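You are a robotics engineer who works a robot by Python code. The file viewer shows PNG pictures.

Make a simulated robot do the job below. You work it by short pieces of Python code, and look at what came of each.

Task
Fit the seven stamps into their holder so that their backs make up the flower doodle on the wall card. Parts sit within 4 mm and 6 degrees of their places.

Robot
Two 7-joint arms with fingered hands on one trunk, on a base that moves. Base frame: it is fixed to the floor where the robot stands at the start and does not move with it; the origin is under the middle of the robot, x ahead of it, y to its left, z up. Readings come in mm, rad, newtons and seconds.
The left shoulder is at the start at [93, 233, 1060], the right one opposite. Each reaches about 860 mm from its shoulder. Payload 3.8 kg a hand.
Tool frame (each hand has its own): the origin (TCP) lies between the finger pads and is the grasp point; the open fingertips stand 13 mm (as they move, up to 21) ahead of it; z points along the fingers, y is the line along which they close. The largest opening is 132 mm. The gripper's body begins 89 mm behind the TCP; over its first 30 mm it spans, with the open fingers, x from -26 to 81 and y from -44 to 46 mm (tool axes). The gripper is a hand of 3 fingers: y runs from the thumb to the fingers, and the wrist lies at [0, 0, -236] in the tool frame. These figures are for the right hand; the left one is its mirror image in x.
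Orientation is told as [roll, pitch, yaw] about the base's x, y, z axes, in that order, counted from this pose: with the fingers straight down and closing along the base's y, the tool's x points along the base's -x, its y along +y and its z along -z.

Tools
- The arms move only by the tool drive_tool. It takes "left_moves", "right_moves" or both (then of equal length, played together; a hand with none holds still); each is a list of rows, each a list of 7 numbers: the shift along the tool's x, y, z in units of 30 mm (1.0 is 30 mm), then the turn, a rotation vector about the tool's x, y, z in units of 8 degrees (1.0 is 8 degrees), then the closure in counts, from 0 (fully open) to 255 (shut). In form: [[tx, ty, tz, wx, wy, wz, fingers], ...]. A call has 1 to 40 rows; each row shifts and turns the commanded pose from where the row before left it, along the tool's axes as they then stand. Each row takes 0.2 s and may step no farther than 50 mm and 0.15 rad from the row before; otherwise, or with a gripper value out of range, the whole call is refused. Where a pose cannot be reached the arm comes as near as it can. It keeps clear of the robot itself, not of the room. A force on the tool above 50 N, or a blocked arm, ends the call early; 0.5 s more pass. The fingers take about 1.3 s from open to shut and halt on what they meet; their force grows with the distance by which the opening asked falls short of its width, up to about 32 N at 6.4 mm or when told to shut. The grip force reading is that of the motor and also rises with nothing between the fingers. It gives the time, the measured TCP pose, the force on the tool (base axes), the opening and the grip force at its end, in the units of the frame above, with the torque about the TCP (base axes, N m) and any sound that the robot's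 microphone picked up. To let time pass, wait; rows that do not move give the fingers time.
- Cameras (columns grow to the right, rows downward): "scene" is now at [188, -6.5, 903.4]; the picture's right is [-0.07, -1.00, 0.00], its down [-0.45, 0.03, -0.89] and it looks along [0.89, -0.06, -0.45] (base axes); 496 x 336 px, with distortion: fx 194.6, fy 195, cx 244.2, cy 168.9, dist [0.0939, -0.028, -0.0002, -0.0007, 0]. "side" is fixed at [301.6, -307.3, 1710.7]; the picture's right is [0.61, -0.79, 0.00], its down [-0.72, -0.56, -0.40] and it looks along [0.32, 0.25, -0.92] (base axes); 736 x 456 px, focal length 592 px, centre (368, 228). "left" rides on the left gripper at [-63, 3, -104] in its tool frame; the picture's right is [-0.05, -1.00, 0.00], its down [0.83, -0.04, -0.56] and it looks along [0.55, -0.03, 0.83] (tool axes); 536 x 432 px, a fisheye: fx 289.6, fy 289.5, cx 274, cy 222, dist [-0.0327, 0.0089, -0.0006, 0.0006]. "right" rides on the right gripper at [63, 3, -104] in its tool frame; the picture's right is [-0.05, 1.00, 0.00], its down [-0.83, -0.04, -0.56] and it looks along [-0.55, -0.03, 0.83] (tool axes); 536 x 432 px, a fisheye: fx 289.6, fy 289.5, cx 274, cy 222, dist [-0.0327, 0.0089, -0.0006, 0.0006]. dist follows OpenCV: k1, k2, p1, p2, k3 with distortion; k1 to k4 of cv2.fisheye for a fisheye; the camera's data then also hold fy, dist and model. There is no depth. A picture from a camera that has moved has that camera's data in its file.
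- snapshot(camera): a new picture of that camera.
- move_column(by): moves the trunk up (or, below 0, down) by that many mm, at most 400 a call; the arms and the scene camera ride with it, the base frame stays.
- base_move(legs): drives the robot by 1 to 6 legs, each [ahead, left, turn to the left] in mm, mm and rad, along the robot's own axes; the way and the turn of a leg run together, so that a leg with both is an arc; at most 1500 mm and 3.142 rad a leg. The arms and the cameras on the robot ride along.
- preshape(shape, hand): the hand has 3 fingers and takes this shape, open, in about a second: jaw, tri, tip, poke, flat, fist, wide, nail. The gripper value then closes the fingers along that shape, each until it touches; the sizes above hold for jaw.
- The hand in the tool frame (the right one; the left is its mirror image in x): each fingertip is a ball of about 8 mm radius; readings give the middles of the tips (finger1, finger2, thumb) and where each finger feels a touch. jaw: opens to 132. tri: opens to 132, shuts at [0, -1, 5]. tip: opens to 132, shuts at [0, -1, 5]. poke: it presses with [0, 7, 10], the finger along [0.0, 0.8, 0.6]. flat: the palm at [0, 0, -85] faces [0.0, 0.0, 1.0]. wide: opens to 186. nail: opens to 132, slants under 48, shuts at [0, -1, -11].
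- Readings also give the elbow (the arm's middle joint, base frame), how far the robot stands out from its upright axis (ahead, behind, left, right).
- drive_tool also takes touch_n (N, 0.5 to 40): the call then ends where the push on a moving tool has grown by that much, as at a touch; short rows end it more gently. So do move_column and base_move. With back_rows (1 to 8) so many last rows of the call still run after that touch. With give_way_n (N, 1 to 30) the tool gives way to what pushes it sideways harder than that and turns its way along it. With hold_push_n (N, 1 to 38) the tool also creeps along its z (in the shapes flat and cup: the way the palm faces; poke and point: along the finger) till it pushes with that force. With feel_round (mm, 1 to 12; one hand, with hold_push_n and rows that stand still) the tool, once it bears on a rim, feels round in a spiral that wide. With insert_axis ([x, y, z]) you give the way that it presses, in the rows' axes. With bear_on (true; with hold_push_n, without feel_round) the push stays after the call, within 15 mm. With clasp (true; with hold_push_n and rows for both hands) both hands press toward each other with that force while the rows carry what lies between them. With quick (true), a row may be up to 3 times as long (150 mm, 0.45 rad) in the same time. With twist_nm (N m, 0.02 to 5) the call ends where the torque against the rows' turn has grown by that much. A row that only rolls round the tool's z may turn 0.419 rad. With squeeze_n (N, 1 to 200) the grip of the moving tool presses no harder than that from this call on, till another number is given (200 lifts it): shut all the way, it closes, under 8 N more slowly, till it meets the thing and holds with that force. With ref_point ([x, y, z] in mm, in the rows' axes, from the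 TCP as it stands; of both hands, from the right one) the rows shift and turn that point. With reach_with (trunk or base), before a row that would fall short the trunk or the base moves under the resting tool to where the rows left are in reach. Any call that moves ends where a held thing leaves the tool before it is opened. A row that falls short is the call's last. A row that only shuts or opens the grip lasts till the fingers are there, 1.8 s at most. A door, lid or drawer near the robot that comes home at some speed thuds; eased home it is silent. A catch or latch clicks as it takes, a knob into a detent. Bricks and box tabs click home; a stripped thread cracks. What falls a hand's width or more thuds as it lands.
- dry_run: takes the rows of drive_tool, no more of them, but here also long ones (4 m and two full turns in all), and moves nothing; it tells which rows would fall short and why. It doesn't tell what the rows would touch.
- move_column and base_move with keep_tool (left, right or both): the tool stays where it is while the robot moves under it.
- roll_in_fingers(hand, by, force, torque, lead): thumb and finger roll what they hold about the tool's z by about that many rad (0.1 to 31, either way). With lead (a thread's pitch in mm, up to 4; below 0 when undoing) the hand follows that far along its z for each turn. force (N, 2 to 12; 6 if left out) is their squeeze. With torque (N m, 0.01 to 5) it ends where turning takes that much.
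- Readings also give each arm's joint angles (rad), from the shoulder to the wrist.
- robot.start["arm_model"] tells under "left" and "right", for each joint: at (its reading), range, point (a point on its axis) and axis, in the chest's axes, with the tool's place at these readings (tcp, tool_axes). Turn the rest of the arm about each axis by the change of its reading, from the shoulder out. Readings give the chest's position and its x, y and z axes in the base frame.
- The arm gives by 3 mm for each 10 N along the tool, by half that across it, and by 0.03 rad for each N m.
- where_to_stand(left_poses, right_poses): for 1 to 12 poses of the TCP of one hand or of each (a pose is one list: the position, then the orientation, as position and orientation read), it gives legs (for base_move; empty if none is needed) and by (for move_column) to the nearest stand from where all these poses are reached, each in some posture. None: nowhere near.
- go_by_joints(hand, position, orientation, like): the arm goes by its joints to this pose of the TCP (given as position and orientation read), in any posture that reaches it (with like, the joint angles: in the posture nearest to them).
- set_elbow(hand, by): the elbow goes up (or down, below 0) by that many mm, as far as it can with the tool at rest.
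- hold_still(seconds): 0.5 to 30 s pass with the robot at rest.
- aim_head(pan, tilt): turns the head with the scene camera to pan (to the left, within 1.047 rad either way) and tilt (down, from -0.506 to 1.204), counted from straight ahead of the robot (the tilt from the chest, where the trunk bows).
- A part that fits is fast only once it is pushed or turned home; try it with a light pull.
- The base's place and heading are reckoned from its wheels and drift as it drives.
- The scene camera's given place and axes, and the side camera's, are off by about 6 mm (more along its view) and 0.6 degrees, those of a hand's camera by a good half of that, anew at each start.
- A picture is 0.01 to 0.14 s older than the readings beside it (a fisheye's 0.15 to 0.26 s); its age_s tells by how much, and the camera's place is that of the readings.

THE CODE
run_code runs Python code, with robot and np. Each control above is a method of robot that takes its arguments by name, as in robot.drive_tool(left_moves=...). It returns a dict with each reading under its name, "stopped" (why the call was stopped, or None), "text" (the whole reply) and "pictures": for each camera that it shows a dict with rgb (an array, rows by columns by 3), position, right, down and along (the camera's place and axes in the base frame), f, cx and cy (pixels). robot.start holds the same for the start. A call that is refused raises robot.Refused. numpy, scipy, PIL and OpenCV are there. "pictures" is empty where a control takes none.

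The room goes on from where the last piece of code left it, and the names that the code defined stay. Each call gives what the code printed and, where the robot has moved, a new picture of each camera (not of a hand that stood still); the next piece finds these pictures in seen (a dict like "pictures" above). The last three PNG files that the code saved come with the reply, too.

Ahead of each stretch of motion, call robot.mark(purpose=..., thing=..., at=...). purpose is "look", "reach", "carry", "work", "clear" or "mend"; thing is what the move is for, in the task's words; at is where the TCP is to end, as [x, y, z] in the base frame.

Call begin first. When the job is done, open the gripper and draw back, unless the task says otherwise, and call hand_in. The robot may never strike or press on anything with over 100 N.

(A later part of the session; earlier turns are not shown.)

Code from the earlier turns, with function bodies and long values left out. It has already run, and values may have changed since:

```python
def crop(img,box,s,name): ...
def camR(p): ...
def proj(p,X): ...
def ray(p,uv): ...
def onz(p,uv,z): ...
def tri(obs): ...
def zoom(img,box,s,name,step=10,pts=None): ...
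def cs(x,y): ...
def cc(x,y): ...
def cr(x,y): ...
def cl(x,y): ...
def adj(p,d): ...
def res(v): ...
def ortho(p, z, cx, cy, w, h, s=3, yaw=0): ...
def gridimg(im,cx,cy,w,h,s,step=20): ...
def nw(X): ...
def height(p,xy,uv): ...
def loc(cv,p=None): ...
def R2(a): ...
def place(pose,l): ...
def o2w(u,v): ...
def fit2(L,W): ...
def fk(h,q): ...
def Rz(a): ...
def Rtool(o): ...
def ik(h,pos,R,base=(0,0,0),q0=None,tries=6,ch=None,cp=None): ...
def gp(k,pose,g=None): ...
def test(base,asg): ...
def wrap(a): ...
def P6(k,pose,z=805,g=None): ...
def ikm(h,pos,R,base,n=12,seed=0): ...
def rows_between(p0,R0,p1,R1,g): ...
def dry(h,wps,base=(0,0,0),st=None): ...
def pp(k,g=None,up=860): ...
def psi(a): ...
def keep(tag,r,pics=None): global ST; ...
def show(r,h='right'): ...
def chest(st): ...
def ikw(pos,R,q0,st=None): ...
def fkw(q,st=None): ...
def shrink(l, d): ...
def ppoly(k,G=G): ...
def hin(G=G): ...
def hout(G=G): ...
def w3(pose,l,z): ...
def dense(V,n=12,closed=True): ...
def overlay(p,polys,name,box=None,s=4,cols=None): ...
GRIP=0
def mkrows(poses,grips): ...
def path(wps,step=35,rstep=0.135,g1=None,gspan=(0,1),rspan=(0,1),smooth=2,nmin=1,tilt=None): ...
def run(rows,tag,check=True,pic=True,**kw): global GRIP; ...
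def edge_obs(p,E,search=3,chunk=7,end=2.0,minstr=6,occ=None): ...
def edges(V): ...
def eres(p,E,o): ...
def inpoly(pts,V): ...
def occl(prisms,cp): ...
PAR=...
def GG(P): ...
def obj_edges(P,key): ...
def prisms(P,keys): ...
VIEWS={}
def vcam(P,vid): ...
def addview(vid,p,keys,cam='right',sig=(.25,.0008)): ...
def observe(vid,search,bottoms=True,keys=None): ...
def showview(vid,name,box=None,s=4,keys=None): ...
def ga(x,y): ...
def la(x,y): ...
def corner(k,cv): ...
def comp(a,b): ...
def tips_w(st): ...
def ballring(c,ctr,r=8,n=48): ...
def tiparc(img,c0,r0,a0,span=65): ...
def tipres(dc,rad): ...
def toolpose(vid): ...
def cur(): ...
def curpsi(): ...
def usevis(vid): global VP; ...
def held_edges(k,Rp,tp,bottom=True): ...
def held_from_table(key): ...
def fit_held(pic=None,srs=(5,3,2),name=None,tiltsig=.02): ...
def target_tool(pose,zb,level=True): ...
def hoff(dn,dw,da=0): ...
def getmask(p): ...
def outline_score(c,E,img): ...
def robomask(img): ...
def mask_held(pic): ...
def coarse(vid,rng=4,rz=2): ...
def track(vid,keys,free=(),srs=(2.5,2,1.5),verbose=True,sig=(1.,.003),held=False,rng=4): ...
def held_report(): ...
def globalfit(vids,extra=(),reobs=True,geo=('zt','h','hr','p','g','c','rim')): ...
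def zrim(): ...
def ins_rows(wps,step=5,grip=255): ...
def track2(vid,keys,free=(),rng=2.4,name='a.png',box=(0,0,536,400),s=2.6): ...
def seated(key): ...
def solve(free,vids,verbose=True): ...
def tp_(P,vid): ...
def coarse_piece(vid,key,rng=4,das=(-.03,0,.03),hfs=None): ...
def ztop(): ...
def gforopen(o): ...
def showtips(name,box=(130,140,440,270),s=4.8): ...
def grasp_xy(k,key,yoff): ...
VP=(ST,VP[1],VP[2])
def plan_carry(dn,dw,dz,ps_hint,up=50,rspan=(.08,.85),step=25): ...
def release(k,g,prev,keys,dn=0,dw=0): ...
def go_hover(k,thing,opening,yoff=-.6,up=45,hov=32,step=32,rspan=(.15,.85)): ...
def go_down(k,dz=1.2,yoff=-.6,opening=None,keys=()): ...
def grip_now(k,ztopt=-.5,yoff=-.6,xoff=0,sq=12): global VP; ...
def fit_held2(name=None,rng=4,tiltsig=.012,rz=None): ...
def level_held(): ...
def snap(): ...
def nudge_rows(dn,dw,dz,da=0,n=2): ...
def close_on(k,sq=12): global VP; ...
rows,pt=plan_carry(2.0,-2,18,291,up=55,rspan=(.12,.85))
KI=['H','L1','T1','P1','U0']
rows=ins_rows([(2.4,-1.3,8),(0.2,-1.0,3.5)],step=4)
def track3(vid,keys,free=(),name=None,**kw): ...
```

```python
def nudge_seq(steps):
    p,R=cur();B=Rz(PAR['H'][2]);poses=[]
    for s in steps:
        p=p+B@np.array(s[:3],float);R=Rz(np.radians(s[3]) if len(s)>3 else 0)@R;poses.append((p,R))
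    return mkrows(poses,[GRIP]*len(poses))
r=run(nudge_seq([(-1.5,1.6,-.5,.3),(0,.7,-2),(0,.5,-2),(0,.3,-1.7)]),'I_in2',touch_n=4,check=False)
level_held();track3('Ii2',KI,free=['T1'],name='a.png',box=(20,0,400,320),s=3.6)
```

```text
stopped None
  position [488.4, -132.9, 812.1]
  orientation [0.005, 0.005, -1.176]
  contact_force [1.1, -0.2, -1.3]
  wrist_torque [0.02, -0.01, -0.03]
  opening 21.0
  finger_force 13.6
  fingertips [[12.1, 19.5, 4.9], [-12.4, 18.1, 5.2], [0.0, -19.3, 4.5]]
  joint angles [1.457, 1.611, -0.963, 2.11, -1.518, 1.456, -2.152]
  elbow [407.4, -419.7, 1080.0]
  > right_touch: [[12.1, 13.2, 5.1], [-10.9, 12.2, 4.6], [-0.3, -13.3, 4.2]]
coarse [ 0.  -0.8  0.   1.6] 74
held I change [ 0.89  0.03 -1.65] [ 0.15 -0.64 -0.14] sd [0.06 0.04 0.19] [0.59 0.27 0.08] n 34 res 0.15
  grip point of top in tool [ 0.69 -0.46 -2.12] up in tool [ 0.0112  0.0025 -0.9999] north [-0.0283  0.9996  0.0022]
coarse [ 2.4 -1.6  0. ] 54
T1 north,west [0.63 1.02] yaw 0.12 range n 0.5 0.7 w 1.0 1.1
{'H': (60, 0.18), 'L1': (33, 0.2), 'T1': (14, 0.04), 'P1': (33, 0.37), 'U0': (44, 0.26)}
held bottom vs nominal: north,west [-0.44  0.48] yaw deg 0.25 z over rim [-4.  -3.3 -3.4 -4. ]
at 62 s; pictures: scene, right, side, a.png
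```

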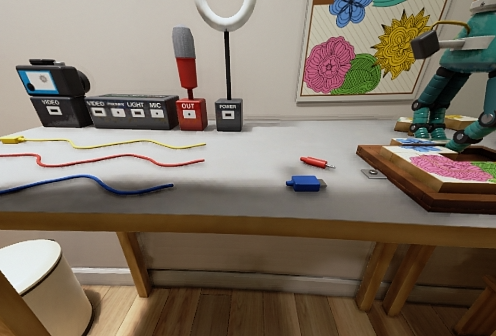

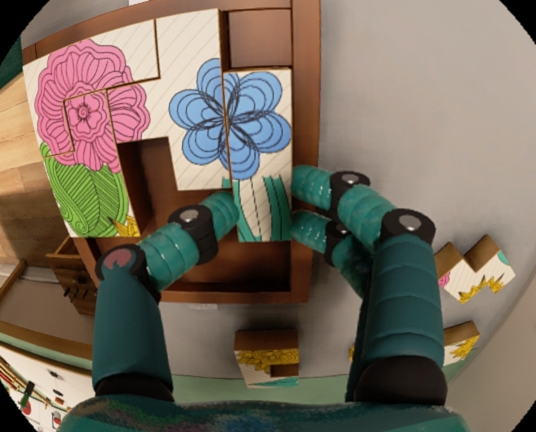

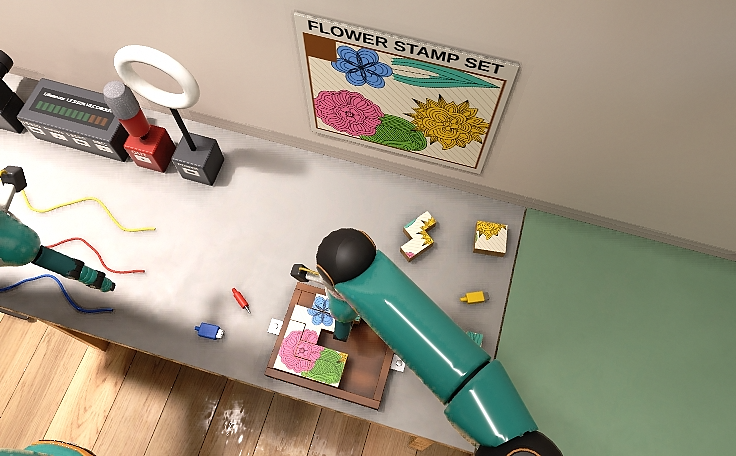

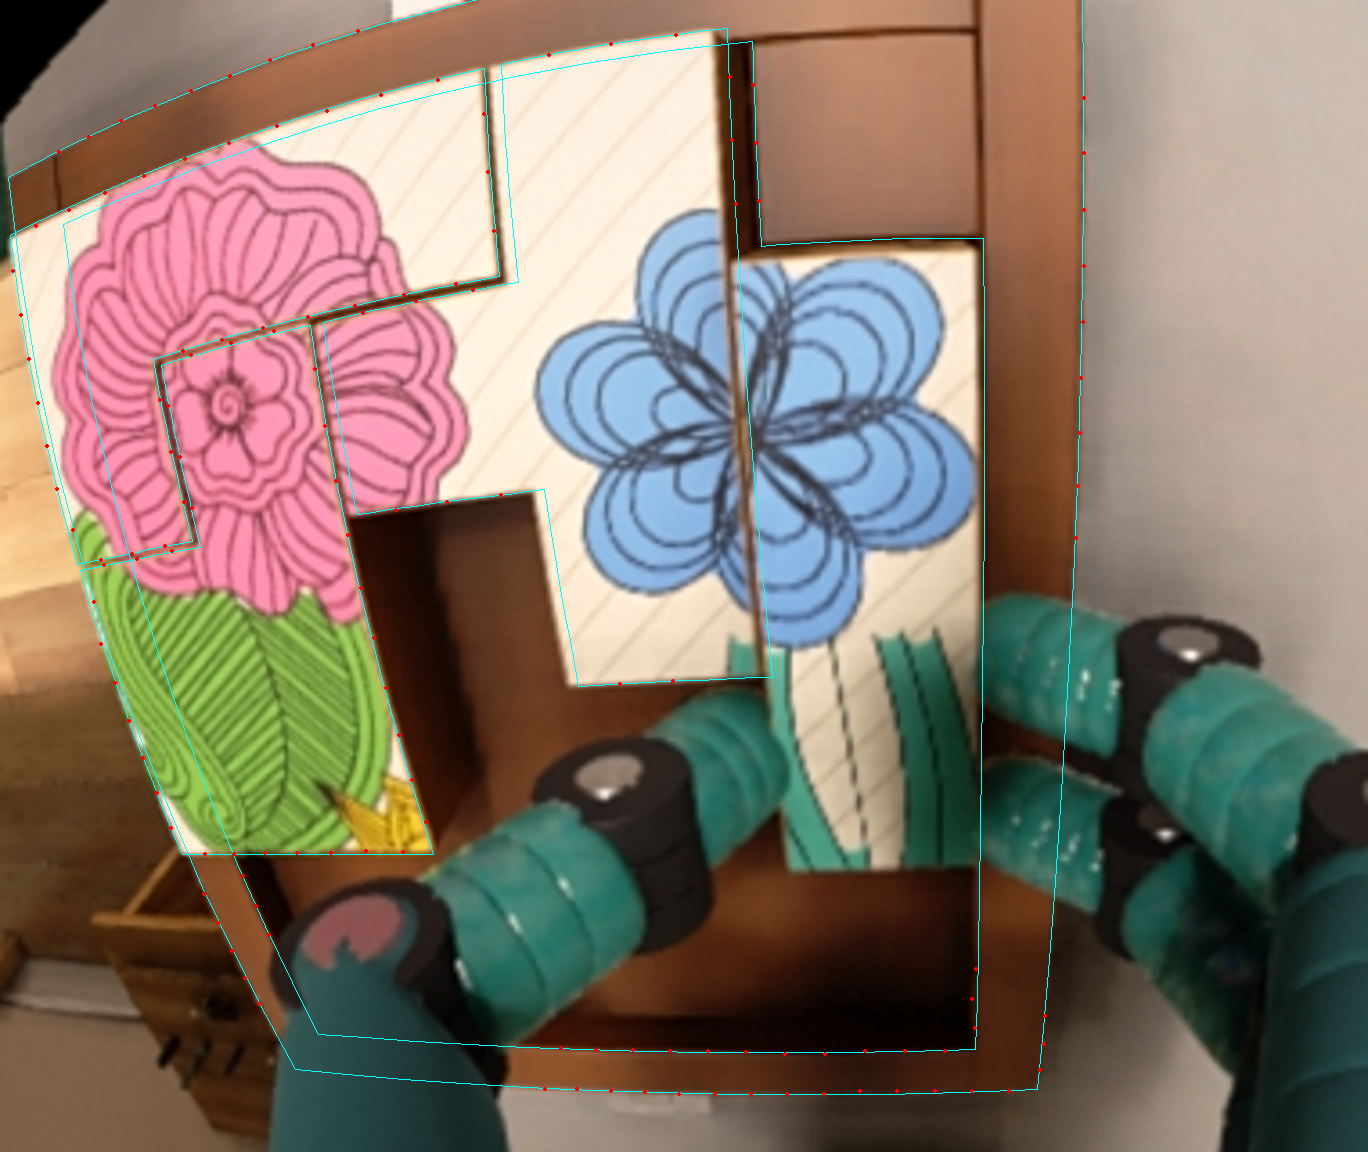

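```python
robot.mark(purpose='work',thing='T-shaped and straight stamps: let go, then push them up to the far wall',at=[476,-112,812])
def nudge_seq(steps,grips=None):
    p,R=cur();B=Rz(PAR['H'][2]);poses=[]
    for s in steps:
        p=p+B@np.array(s[:3],float);R=Rz(np.radians(s[3]) if len(s)>3 else 0)@R;poses.append((p,R))
    return mkrows(poses,grips or [GRIP]*len(poses))
rows=nudge_seq([(0,0,0),(-2,-1.5,0),(-4,0,0),(-4,0,0),(0,0,0)],[190,165,145,133,133])
r=run(rows,'I_rel',check=False,touch_n=4)
PAR['I1']=hoff(-.4,.5);PAR['T1']=hoff(-.6,1.)
KI=['H','L1','P1','U0']
track('Ir',KI,rng=3.2,verbose=False)
def refit(vid,keys,rng=1.8):
    for key in keys:
        if key not in VIEWS[vid]['keys']: VIEWS[vid]['keys'].append(key)
        coarse_piece(vid,key,rng,(-.012,0,.012))
    fr=[x for x in VIEWS[vid]['keys'] if x.endswith('1')]
    for sr in (1.5,1.5):
        observe(vid,sr);solve(['v_'+vid]+fr,[vid],verbose=False)
    for x in fr: seated(x)
    usevis(vid)
def tips_cells():
    p,R=cur();H=PAR['H'];T=(p+np.array(ST['right_fingertips'])@R.T);l=(T[:,:2]-H[:2])@R2(H[2])
    print('tips col,row,z over tops',np.c_[3-l[:,1]/26,2.5-l[:,0]/26,T[:,2]-ztop()-PAR['hf'][0]].round(2).tolist())
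refit('Ir',['T1','I1']);tips_cells();showview('Ir','a.png',(40,0,440,320),3.5)
```

```text
stopped None
  position [481.6, -137.9, 811.7]
  orientation [0.006, 0.005, -1.176]
  contact_force [-0.4, 0.1, -0.5]
  wrist_torque [-0.01, -0.01, -0.03]
  opening 61.8
  finger_force 0.1
  fingertips [[12.2, 40.0, 4.5], [-12.3, 38.7, 6.2], [0.7, -39.7, 4.1]]
  joint angles [1.445, 1.637, -0.958, 2.147, -1.515, 1.44, -2.138]
  elbow [401.3, -425.6, 1082.8]
coarse [ 1.6 -1.6 -1. ] 49
coarse T1 [ 0.01  0.6  -0.  ] 6.8076238320515605 80
coarse I1 [ 0.01 -0.   -0.6 ] 6.8076238320515605 80
L1 north,west [-0.74  0.93] yaw -0.02 range n -0.7 -0.7 w 0.9 0.9
P1 north,west [-0.56  1.25] yaw -0.07 range n -0.6 -0.5 w 1.2 1.3
T1 north,west [-0.5   1.02] yaw 0.94 range n -1.1 0.1 w 0.6 1.4
I1 north,west [-1.04 -0.23] yaw 0.67 range n -1.5 -0.6 w -0.4 -0.1
tips col,row,z over tops [[2.94, -0.68, -2.63], [3.88, -0.66, -4.41], [3.48, 2.37, -2.64]]
at 64 s; pictures: scene, right, side, a.png
```

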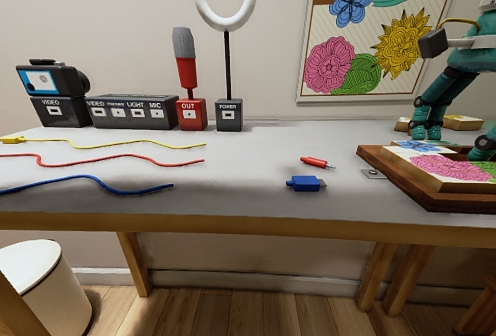

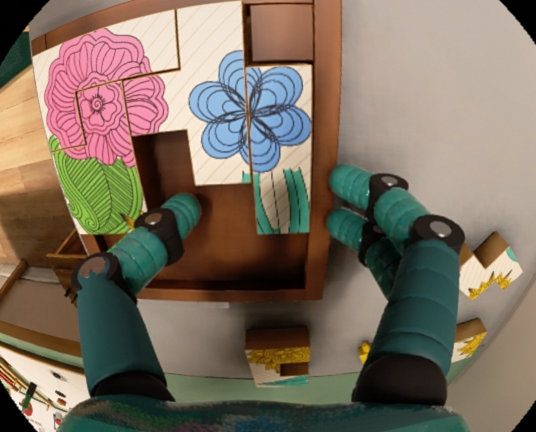

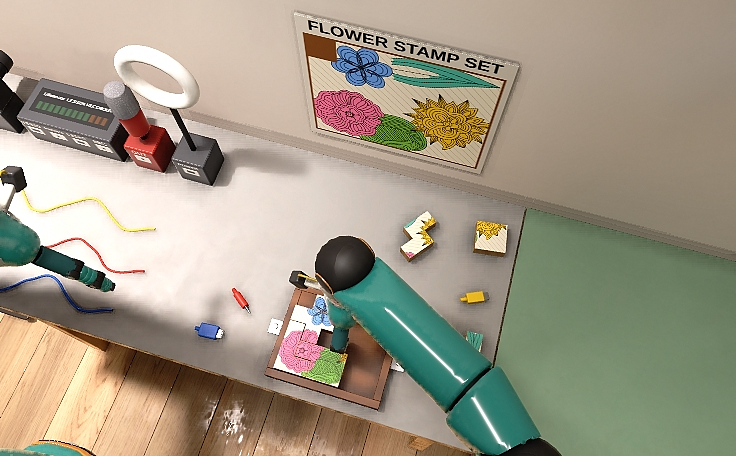

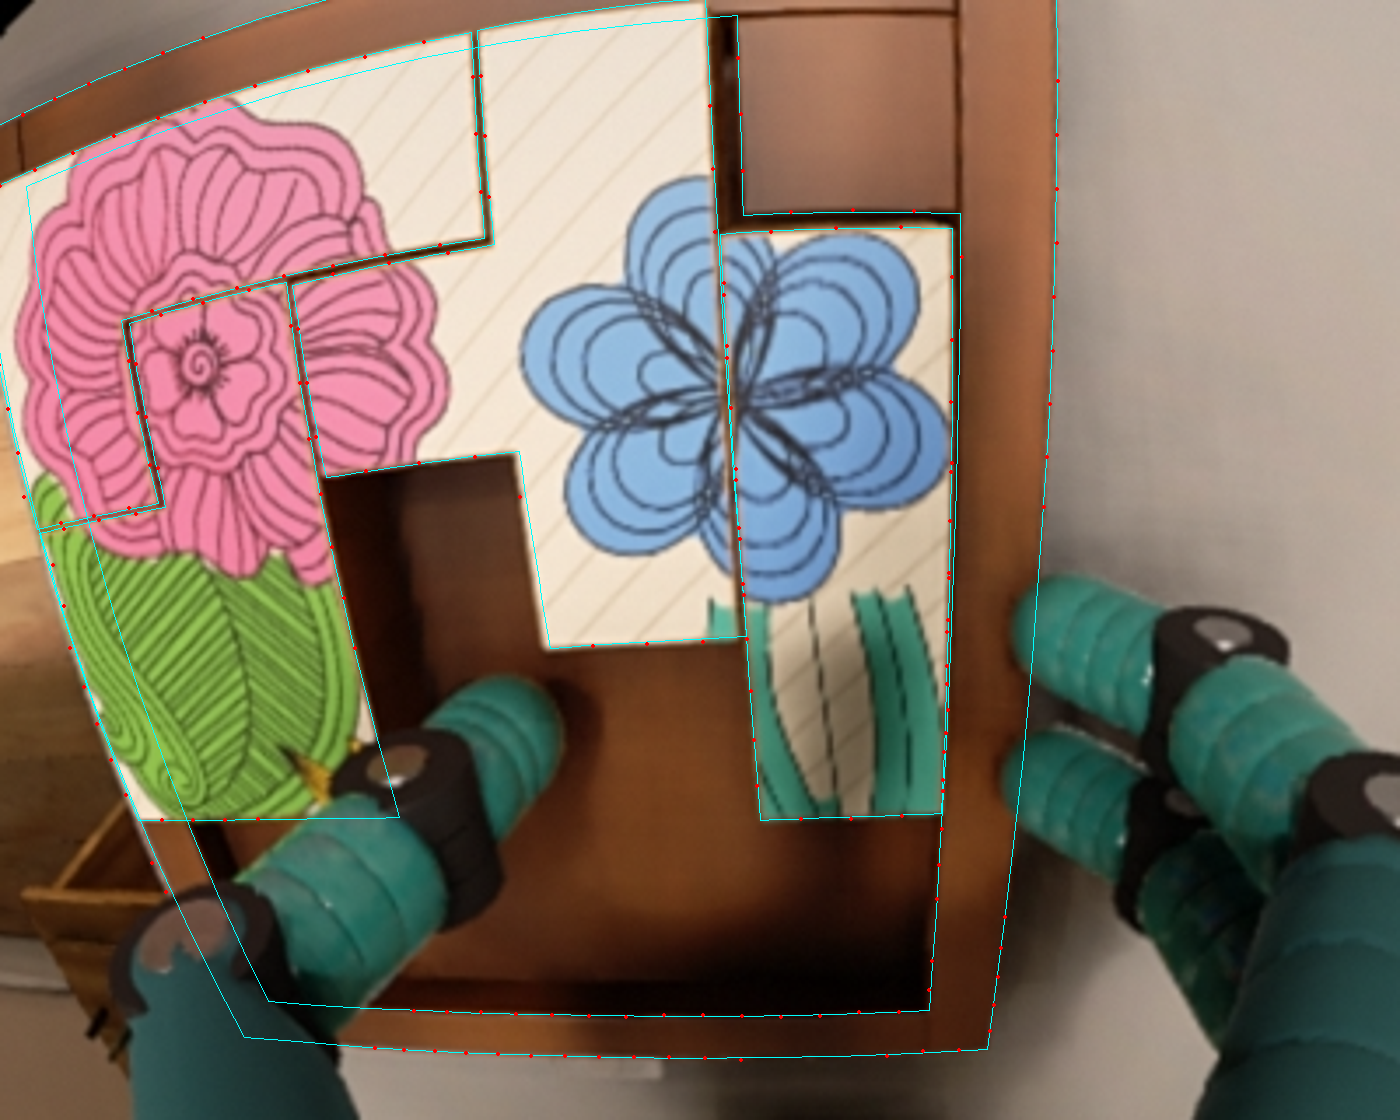

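```python
rows=nudge_seq([(-1.2,4,0),(-.3,8,0),(0,8,0),(0,6,0),(2,1,0),(2,0,0),(1.5,0,0),(1.5,0,0),(1,0,0),(1,0,0),(-3,0,1)])
r=run(rows,'T_push',check=False,touch_n=3,back_rows=1)
PAR['I1']=hoff(.9,-.2);PAR['T1']=hoff(.9,.8)
track('Tp',KI,rng=3.2,verbose=False);refit('Tp',['T1','I1']);tips_cells();showview('Tp','a.png',(40,0,440,320),3.5)
```

```text
stopped None
  position [474.6, -111.5, 812.7]
  orientation [0.006, 0.005, -1.176]
  contact_force [0.9, 0.4, 0.2]
  wrist_torque [0.0, 0.02, 0.01]
  opening 62.7
  finger_force 0.1
  fingertips [[12.2, 40.0, 4.5], [-12.3, 38.7, 6.2], [-0.2, -40.9, 4.7]]
  joint angles [1.484, 1.545, -0.955, 2.136, -1.538, 1.496, -2.063]
  elbow [416.9, -401.2, 1069.9]
coarse [ 0.8 -1.6 -2. ] 48
coarse T1 [ 0.  -0.  -0.6] 6.8076238320515605 84
coarse I1 [ 0.   0.6 -0.6] 6.8076238320515605 74
L1 north,west [-0.61  1.06] yaw -0.17 range n -0.7 -0.5 w 0.9 1.2
P1 north,west [-0.52  1.25] yaw -0.44 range n -0.9 -0.3 w 1.0 1.4
T1 north,west [1.04 0.56] yaw 0.88 range n 0.4 1.6 w 0.2 0.9
I1 north,west [ 0.98 -0.26] yaw 0.08 range n 0.9 1.0 w -0.3 -0.2
tips col,row,z over tops [[1.85, -0.88, -2.52], [2.79, -0.86, -4.31], [2.43, 2.22, -3.13]]
at 67 s; pictures: scene, right, side, a.png
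```

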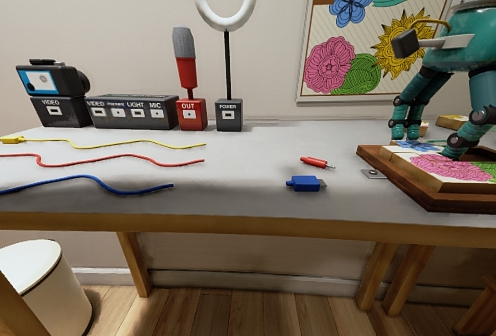

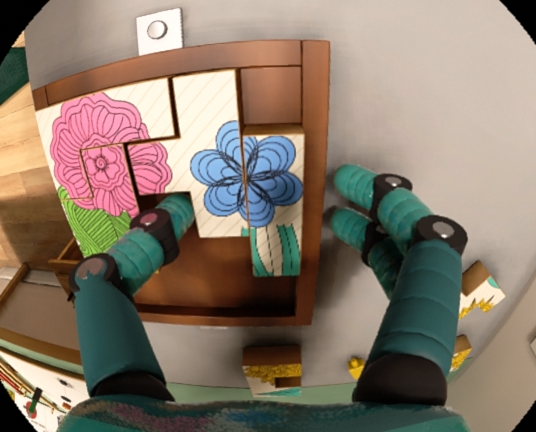

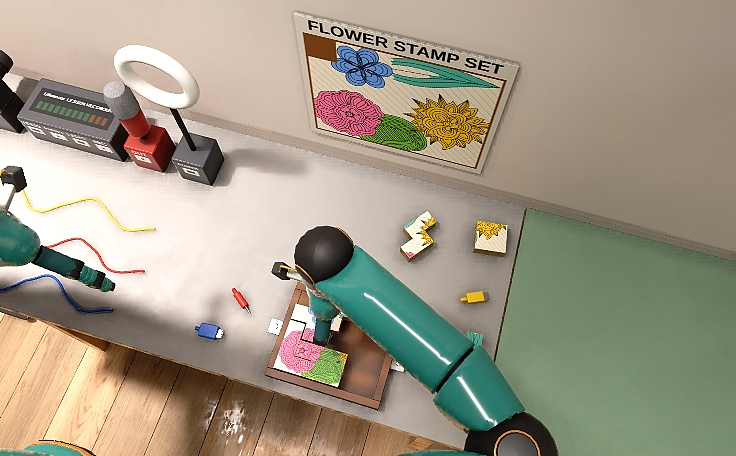

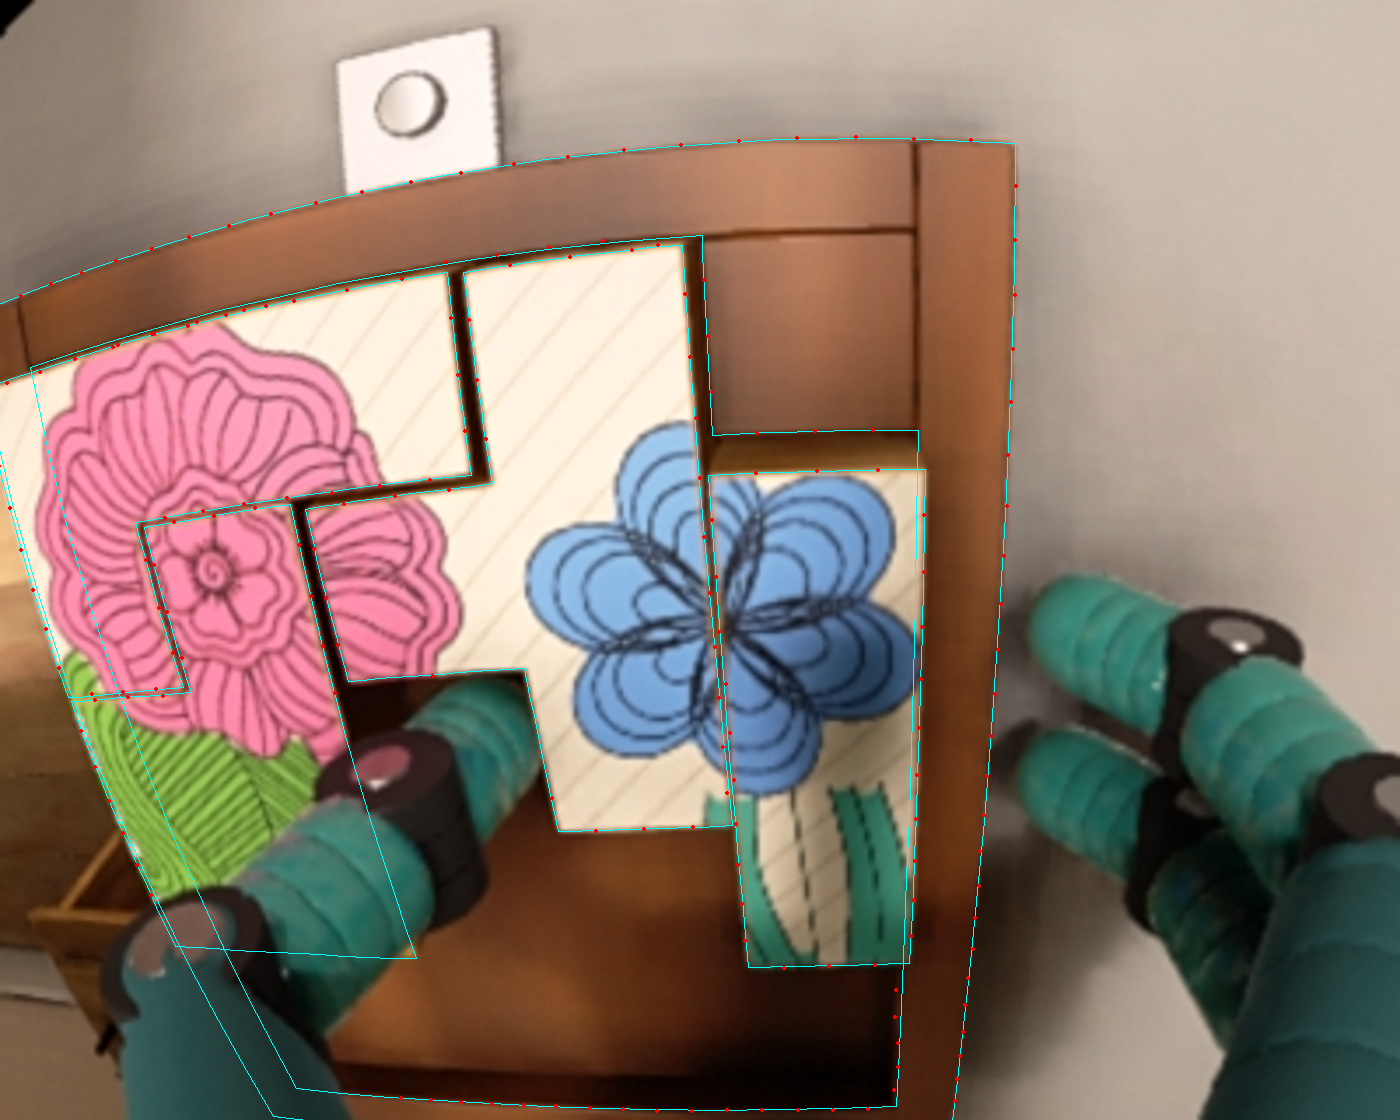

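```python
def go_hover(k,thing,opening,yoff=-.6,up=45,hov=28,step=32,rspan=(.15,.85),first=None):
    p,R=cur();xy,ps=grasp_xy(k,k+'0',yoff)
    robot.mark(purpose='reach',thing=thing,at=[float(xy[0]),float(xy[1]),float(ztop())])
    zc=max(p[2]+up,ztop()+hov+28);pre=[]
    if first is not None: pre=[p+Rz(PAR['H'][2])@first];p=pre[0]
    rows=path((pre+[np.r_[p[:2],zc],np.r_[xy,zc],np.r_[xy,ztop()+hov]],ps),step=step,rspan=rspan,g1=gforopen(opening),gspan=(.25,.8))
    print(len(rows),'rows to',xy.round(1),np.degrees(ps).round(1));return run(rows,k+'_hover')
robot.mark(purpose='clear',thing='T-shaped stamp',at=[471,-113,830])
r=run(nudge_seq([(-3.5,0,3)]),'T_off',check=False,pic=False)
VP=(ST,VP[1]+Rz(PAR['H'][2])@[-3.5,0,3],VP[2])
r=go_hover('O','square stamp (yellow flower)',66,rspan=(.1,.85))
if r:
    track('Oh',['O0','S0','U0'],rng=4);solve(['O0','v_Oh'],['Oh']);usevis('Oh')
    showview('Oh','a.png',(0,0,536,400),2.6);held_from_table('O0');fit_held2(rng=1.6)
```

```text
stopped None
  position [470.4, -112.5, 816.4]
  orientation [0.008, 0.006, -1.174]
  contact_force [-0.3, 0.1, -0.4]
  wrist_torque [-0.05, -0.04, -0.01]
  opening 62.6
  finger_force 0.0
  fingertips [[12.2, 40.0, 4.5], [-12.3, 38.7, 6.2], [-0.2, -40.9, 4.7]]
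  joint angles [1.484, 1.553, -0.949, 2.154, -1.531, 1.496, -2.056]
  elbow [415.6, -406.2, 1071.4]
26 rows to [ 734.8 -239.7] 118.3
stopped None
  position [730.6, -242.0, 833.5]
  orientation [-0.001, 0.002, 2.06]
  contact_force [-1.0, -0.5, -0.4]
  wrist_torque [0.0, 0.02, -0.04]
  opening 64.7
  finger_force 0.1
  fingertips [[12.5, 39.7, 4.3], [-11.8, 40.0, 4.7], [-0.2, -41.4, 4.0]]
  joint angles [1.669, 1.33, -1.037, 0.876, -1.585, 1.613, -0.052]
  elbow [449.2, -340.0, 1057.0]
coarse [-0.8 -0.8 -1. ] 63
v_Oh [ 0.7359 -0.7457  0.7632 -0.0006 -0.0003 -0.0041] +- [0.199 0.233 0.165 0.001 0.001 0.   ]
Oh {'O0': (34, 0.18), 'S0': (45, 0.27), 'U0': (40, 0.25)}
O0 [ 745.0898 -175.0798    0.4872] +- [0.231 0.249 0.003]
v_Oh [ 1.1956 -0.4613  0.9428 -0.     -0.0015 -0.0047] +- [0.391 0.375 0.208 0.001 0.002 0.001]
Oh {'O0': (34, 0.12), 'S0': (45, 0.2), 'U0': (40, 0.21)}
coarse [0.  0.8 0.  0. ] 80
held O change [-0.87 -0.01  0.17] [0.3  0.26 0.05] sd [0.1  0.05 0.22] [0.44 0.26 0.15] n 39 res 0.1
  grip point of top in tool [-1.13 -4.26 30.29] up in tool [-0.0026  0.0021 -1.    ] north [ 0.0043 -1.     -0.0021]
at 73 s; pictures: scene, right, side, a.png
```

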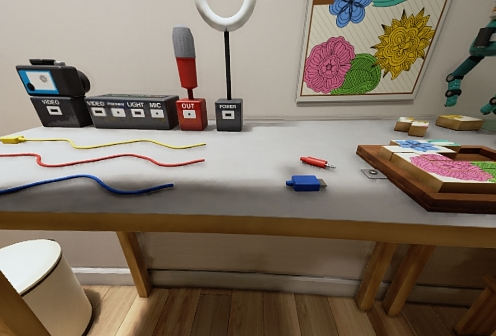

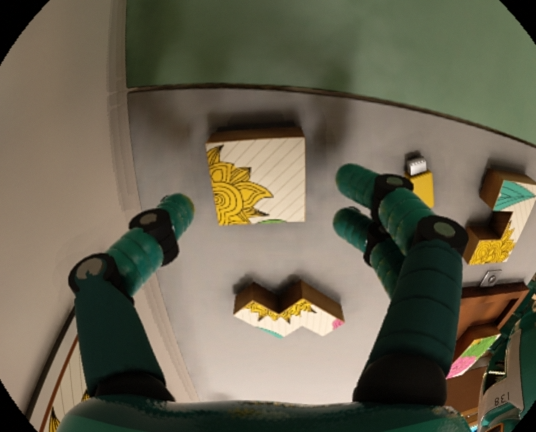

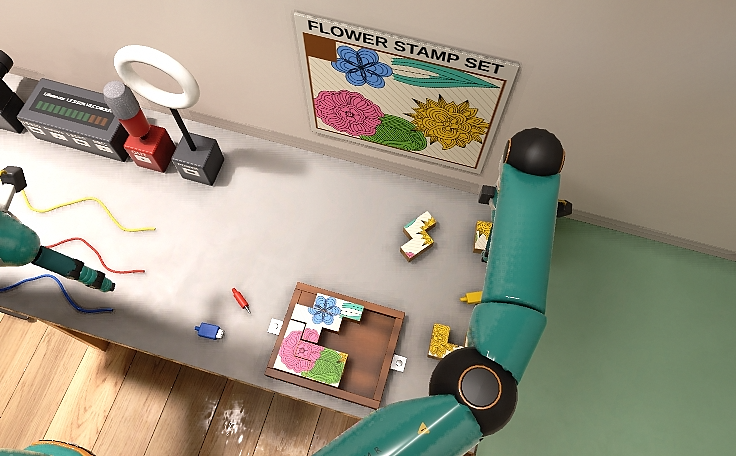

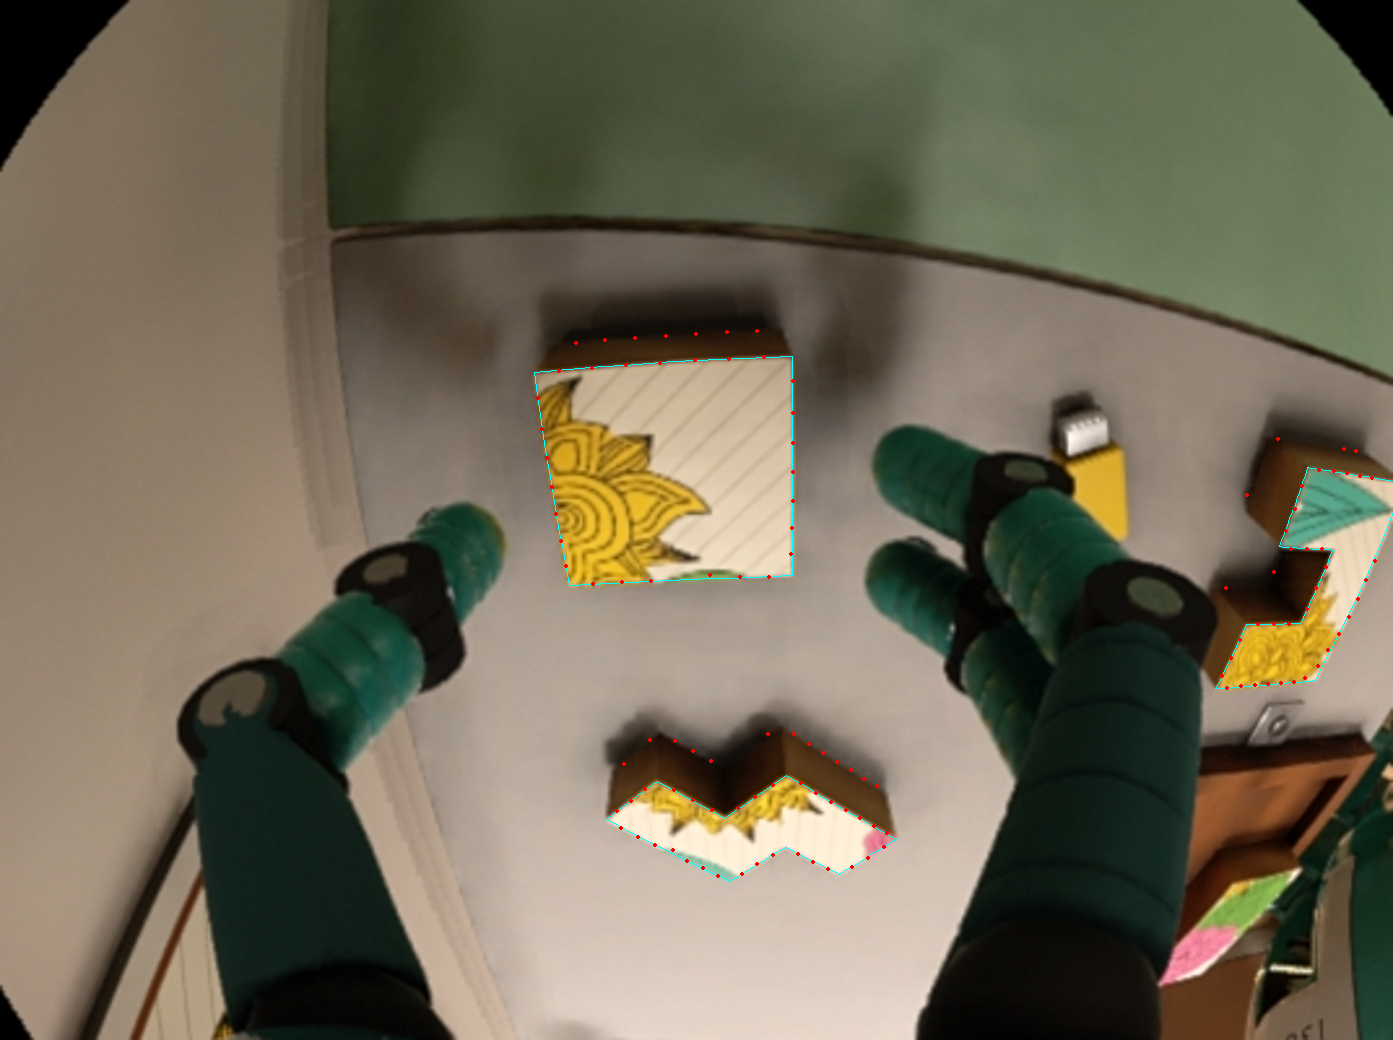

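```python
go_down('O',dz=1.0,yoff=-.3,keys=['S0'])
held_from_table('O0');fit_held2(rng=1.6)
```

```text
stopped None
  position [734.1, -236.9, 803.2]
  orientation [-0.001, 0.003, 2.06]
  contact_force [-1.0, 0.0, 0.0]
  wrist_torque [0.01, 0.01, 0.0]
  opening 64.7
  finger_force 0.2
  fingertips [[12.5, 39.7, 4.3], [-11.8, 40.0, 4.7], [-0.2, -41.4, 4.0]]
  joint angles [1.628, 1.293, -1.042, 0.845, -1.59, 1.559, -0.063]
  elbow [450.8, -334.6, 1045.9]
coarse [ 0.2 -0.6 -1. ] 59
v_Od [ 0.0778 -0.9719  0.0172  0.0012  0.0001 -0.0013] +- [0.254 0.19  0.17  0.001 0.002 0.001]
Od {'O0': (30, 0.11), 'S0': (44, 0.13)}
error in tool axes [-0.19  0.34  0.46] 0.21
coarse [0. 0. 0. 0.] 77
held O change [ 0.05  0.03 -0.1 ] [0.16 0.18 0.12] sd [0.09 0.05 0.16] [0.34 0.2  0.14] n 39 res 0.15
  grip point of top in tool [ 0.24 -0.61  0.43] up in tool [ 0.001   0.0017 -1.    ] north [ 0.0058 -1.     -0.0017]
at 75 s; pictures: scene, right, side
```

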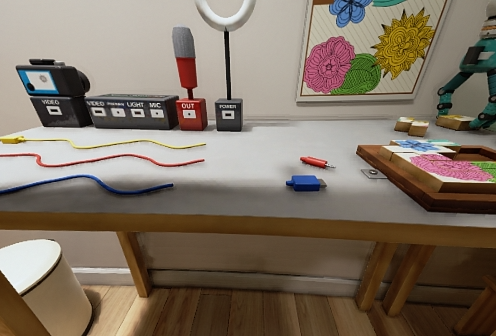

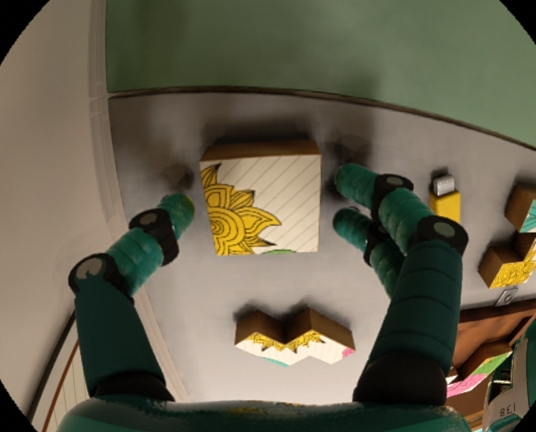

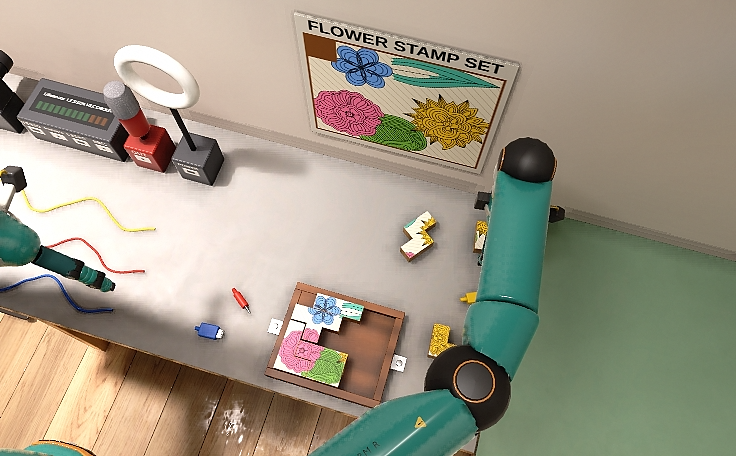

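```python
close_on('O',12)
if ST['right_opening']>44 and len(ST.get('right_touch',[1,1,1]))==3:
    level_held()
    rows,pt=plan_carry(1.5,0,18,111,up=55,step=28)
    robot.mark(purpose='carry',thing='square stamp (yellow flower)',at=[float(pt[0]),float(pt[1]),810])
    r=run(rows,'O_over')
    KO=['H','L1','T1','P1','I1']
    if r: track3('Oo',KO,name='a.png',box=(20,0,480,400),s=3)
```

```text
stopped None
  position [733.9, -237.2, 803.4]
  orientation [-0.001, 0.003, 2.06]
  contact_force [0.1, 0.3, 0.3]
  wrist_torque [0.02, 0.01, 0.02]
  opening 46.8
  finger_force 12.2
  fingertips [[12.5, 30.6, 5.7], [-11.9, 30.5, 5.4], [-0.1, -32.4, 3.4]]
  joint angles [1.628, 1.295, -1.04, 0.846, -1.588, 1.559, -0.061]
  elbow [451.7, -333.5, 1044.4]
  > right_touch: [[11.4, 26.2, 5.3], [-13.1, 26.4, 4.8], [0.6, -25.4, 3.9]]
coarse [ 0.  -0.  -0.  -0.8] 78
held O change [ 0.13  0.03 -0.28] [-0.05  0.64 -0.05] sd [0.09 0.05 0.16] [0.34 0.2  0.13] n 38 res 0.14
  grip point of top in tool [ 0.38 -0.58 -0.64] up in tool [-0.0101  0.0008 -0.9999] north [ 0.005  -1.     -0.0009]
target [ 421.6 -205.9  833.8] 111.3 tilt [ 0.  0. -0.]
stopped None
  position [422.5, -205.1, 837.1]
  orientation [0.008, -0.005, 1.943]
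  contact_force [0.3, 0.3, -0.9]
  wrist_torque [0.05, 0.0, 0.0]
  opening 46.5
  finger_force 12.4
  fingertips [[12.5, 30.6, 5.7], [-11.9, 30.5, 5.4], [-0.1, -32.4, 3.4]]
  joint angles [1.363, 1.993, -0.932, 2.388, -1.365, 1.281, 0.951]
  elbow [325.5, -477.5, 1151.8]
  > right_touch: [[12.3, 25.0, 4.5], [-11.9, 25.1, 5.1], [-0.5, -25.9, 4.3]]
coarse [ 0.  -0.8 -0.8  1.6] 75
held O change [ 0.6   0.69 -1.52] [ 0.07  0.4  -0.03] sd [0.09 0.05 0.16] [0.35 0.21 0.13] n 36 res 0.18
  grip point of top in tool [ 0.18 -0.69 -0.56] up in tool [-0.007   0.0012 -1.    ] north [ 0.0044 -1.     -0.0013]
coarse [0.8 0.8 1. ] 49
{'H': (73, 0.18), 'L1': (33, 0.18), 'T1': (26, 0.24), 'P1': (18, 0.21), 'I1': (11, 0.39)}
held bottom vs nominal: north,west [2.46 1.07] yaw deg -0.01 z over rim [20.5 20.4 20.6 20.7]
at 79 s; pictures: scene, right, side, a.png
```

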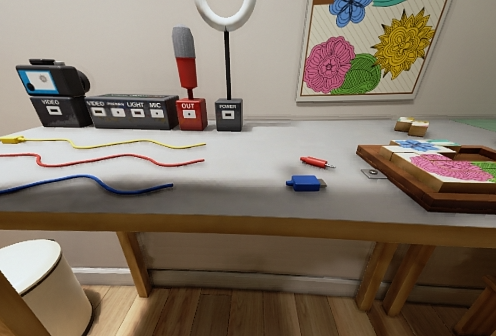

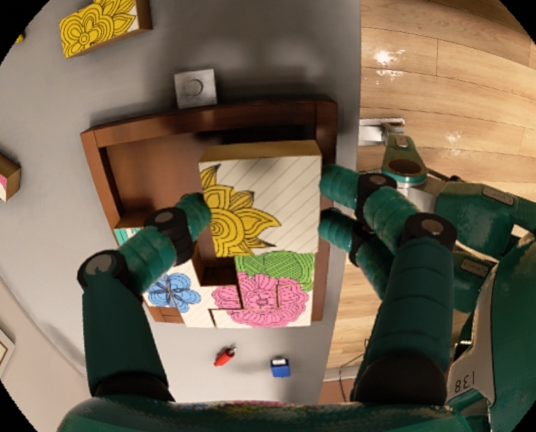

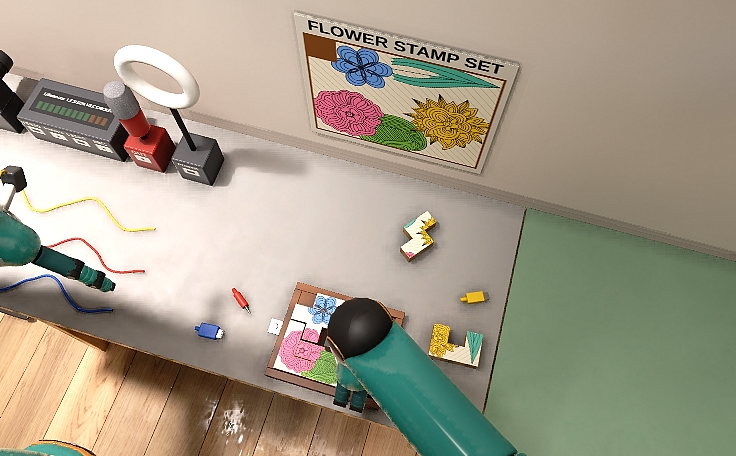

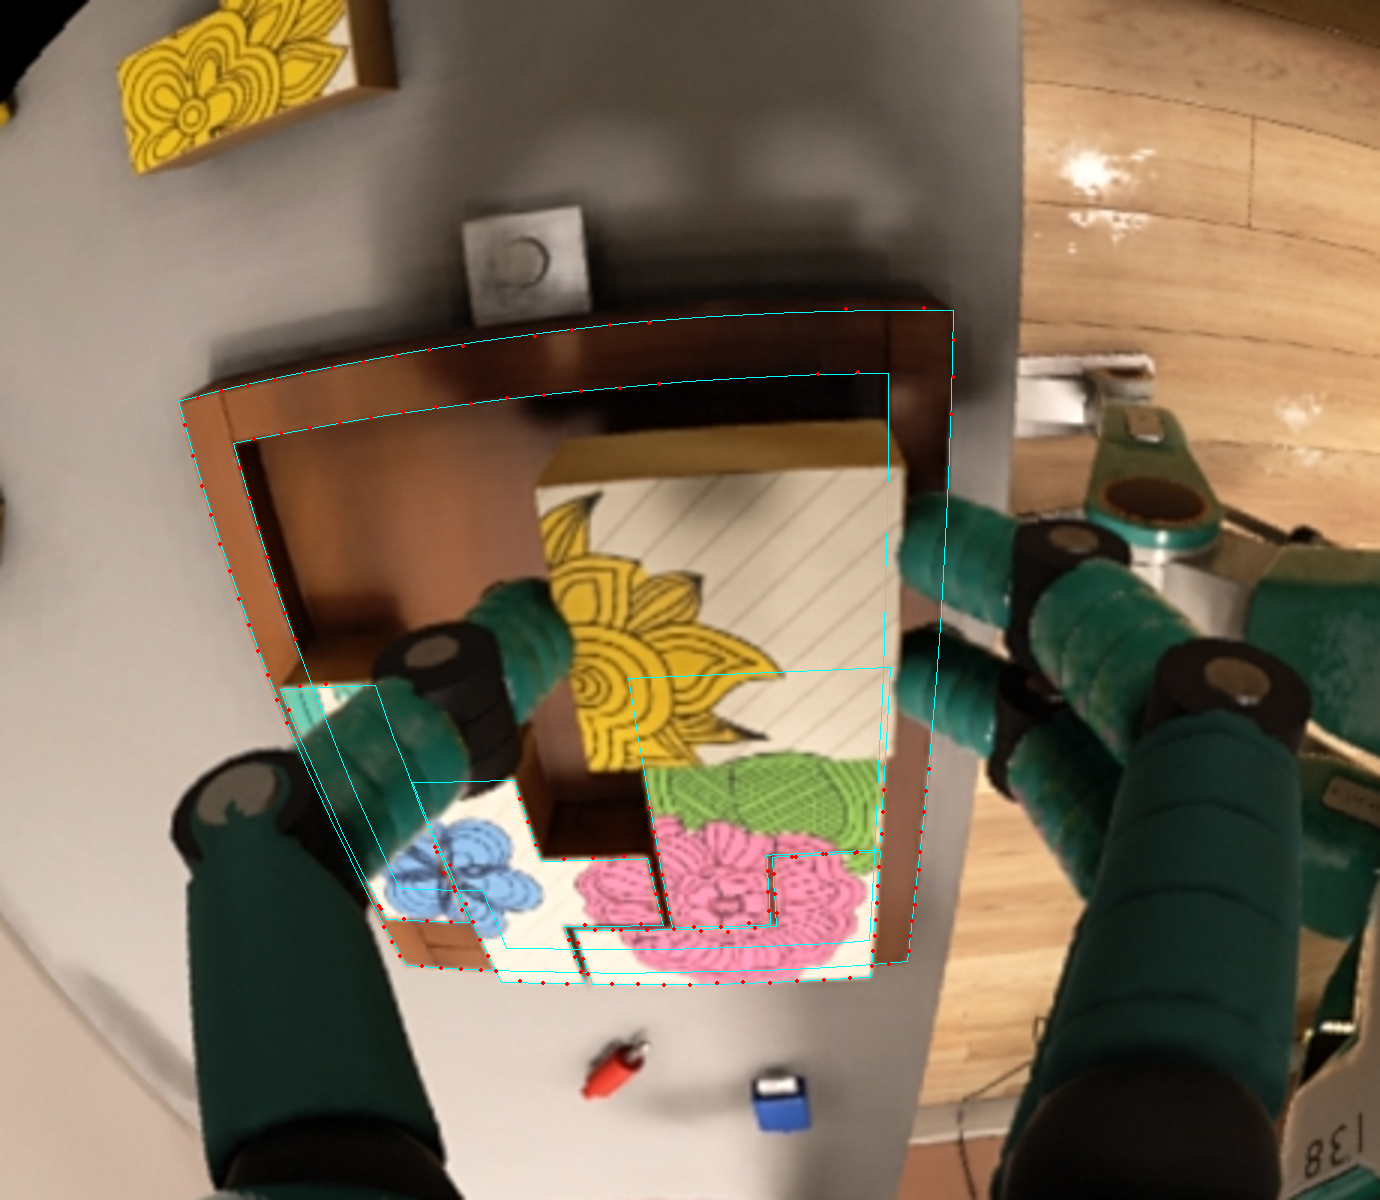

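```python
r=run(nudge_seq([(-.7,-1.0,-4),(0,0,-4.5),(0,0,-4.5),(0,0,-4)]),'O_in',touch_n=3,check=False)
track3('Oi',KO)
```

```text
stopped None
  position [423.9, -205.0, 819.9]
  orientation [0.008, -0.005, 1.943]
  contact_force [0.4, -0.3, 0.6]
  wrist_torque [0.03, -0.01, -0.01]
  opening 46.5
  finger_force 13.0
  fingertips [[12.5, 30.6, 5.7], [-11.9, 30.5, 5.4], [-0.1, -32.4, 3.4]]
  joint angles [1.328, 1.972, -0.955, 2.388, -1.417, 1.243, 0.963]
  elbow [329.8, -473.4, 1146.5]
  > right_touch: [[12.7, 24.9, 4.8], [-12.0, 24.9, 4.8], [0.3, -25.6, 3.3]]
coarse [0.  0.  0.  0.8] 76
held O change [ 0.1  -0.02 -1.  ] [-0.05 -0.1  -0.07] sd [0.09 0.05 0.16] [0.33 0.2  0.14] n 37 res 0.11
  grip point of top in tool [ 0.27 -0.71 -0.76] up in tool [-0.0052  0.0004 -1.    ] north [ 0.0032 -1.     -0.0004]
coarse [-0. -0.  0.] 49
{'H': (62, 0.28), 'L1': (33, 0.48), 'T1': (28, 0.41), 'P1': (21, 0.59), 'I1': (7, 0.53)}
held bottom vs nominal: north,west [ 2.32 -0.05] yaw deg 0.12 z over rim [3.1 3.  3.3 3.5]
at 81 s; pictures: scene, right, side
```

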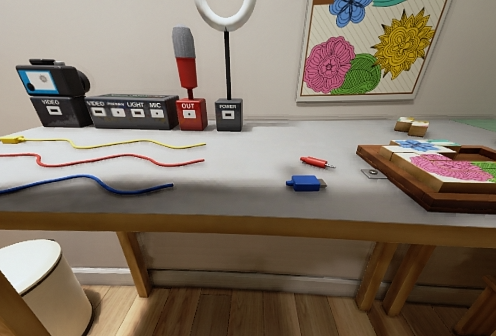

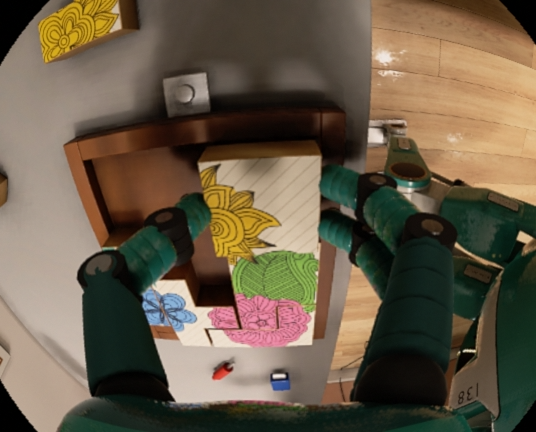

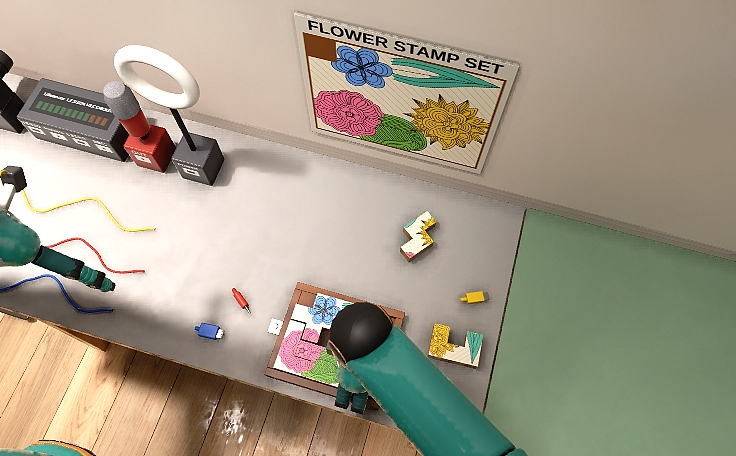

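```python
showview('Oi','a.png',(50,60,400,370),3.8);print(PAR['v_Oi'])
```

```text
[ 0. -0. -0.  0.  0.  0.]
at 81 s; pictures: a.png
```

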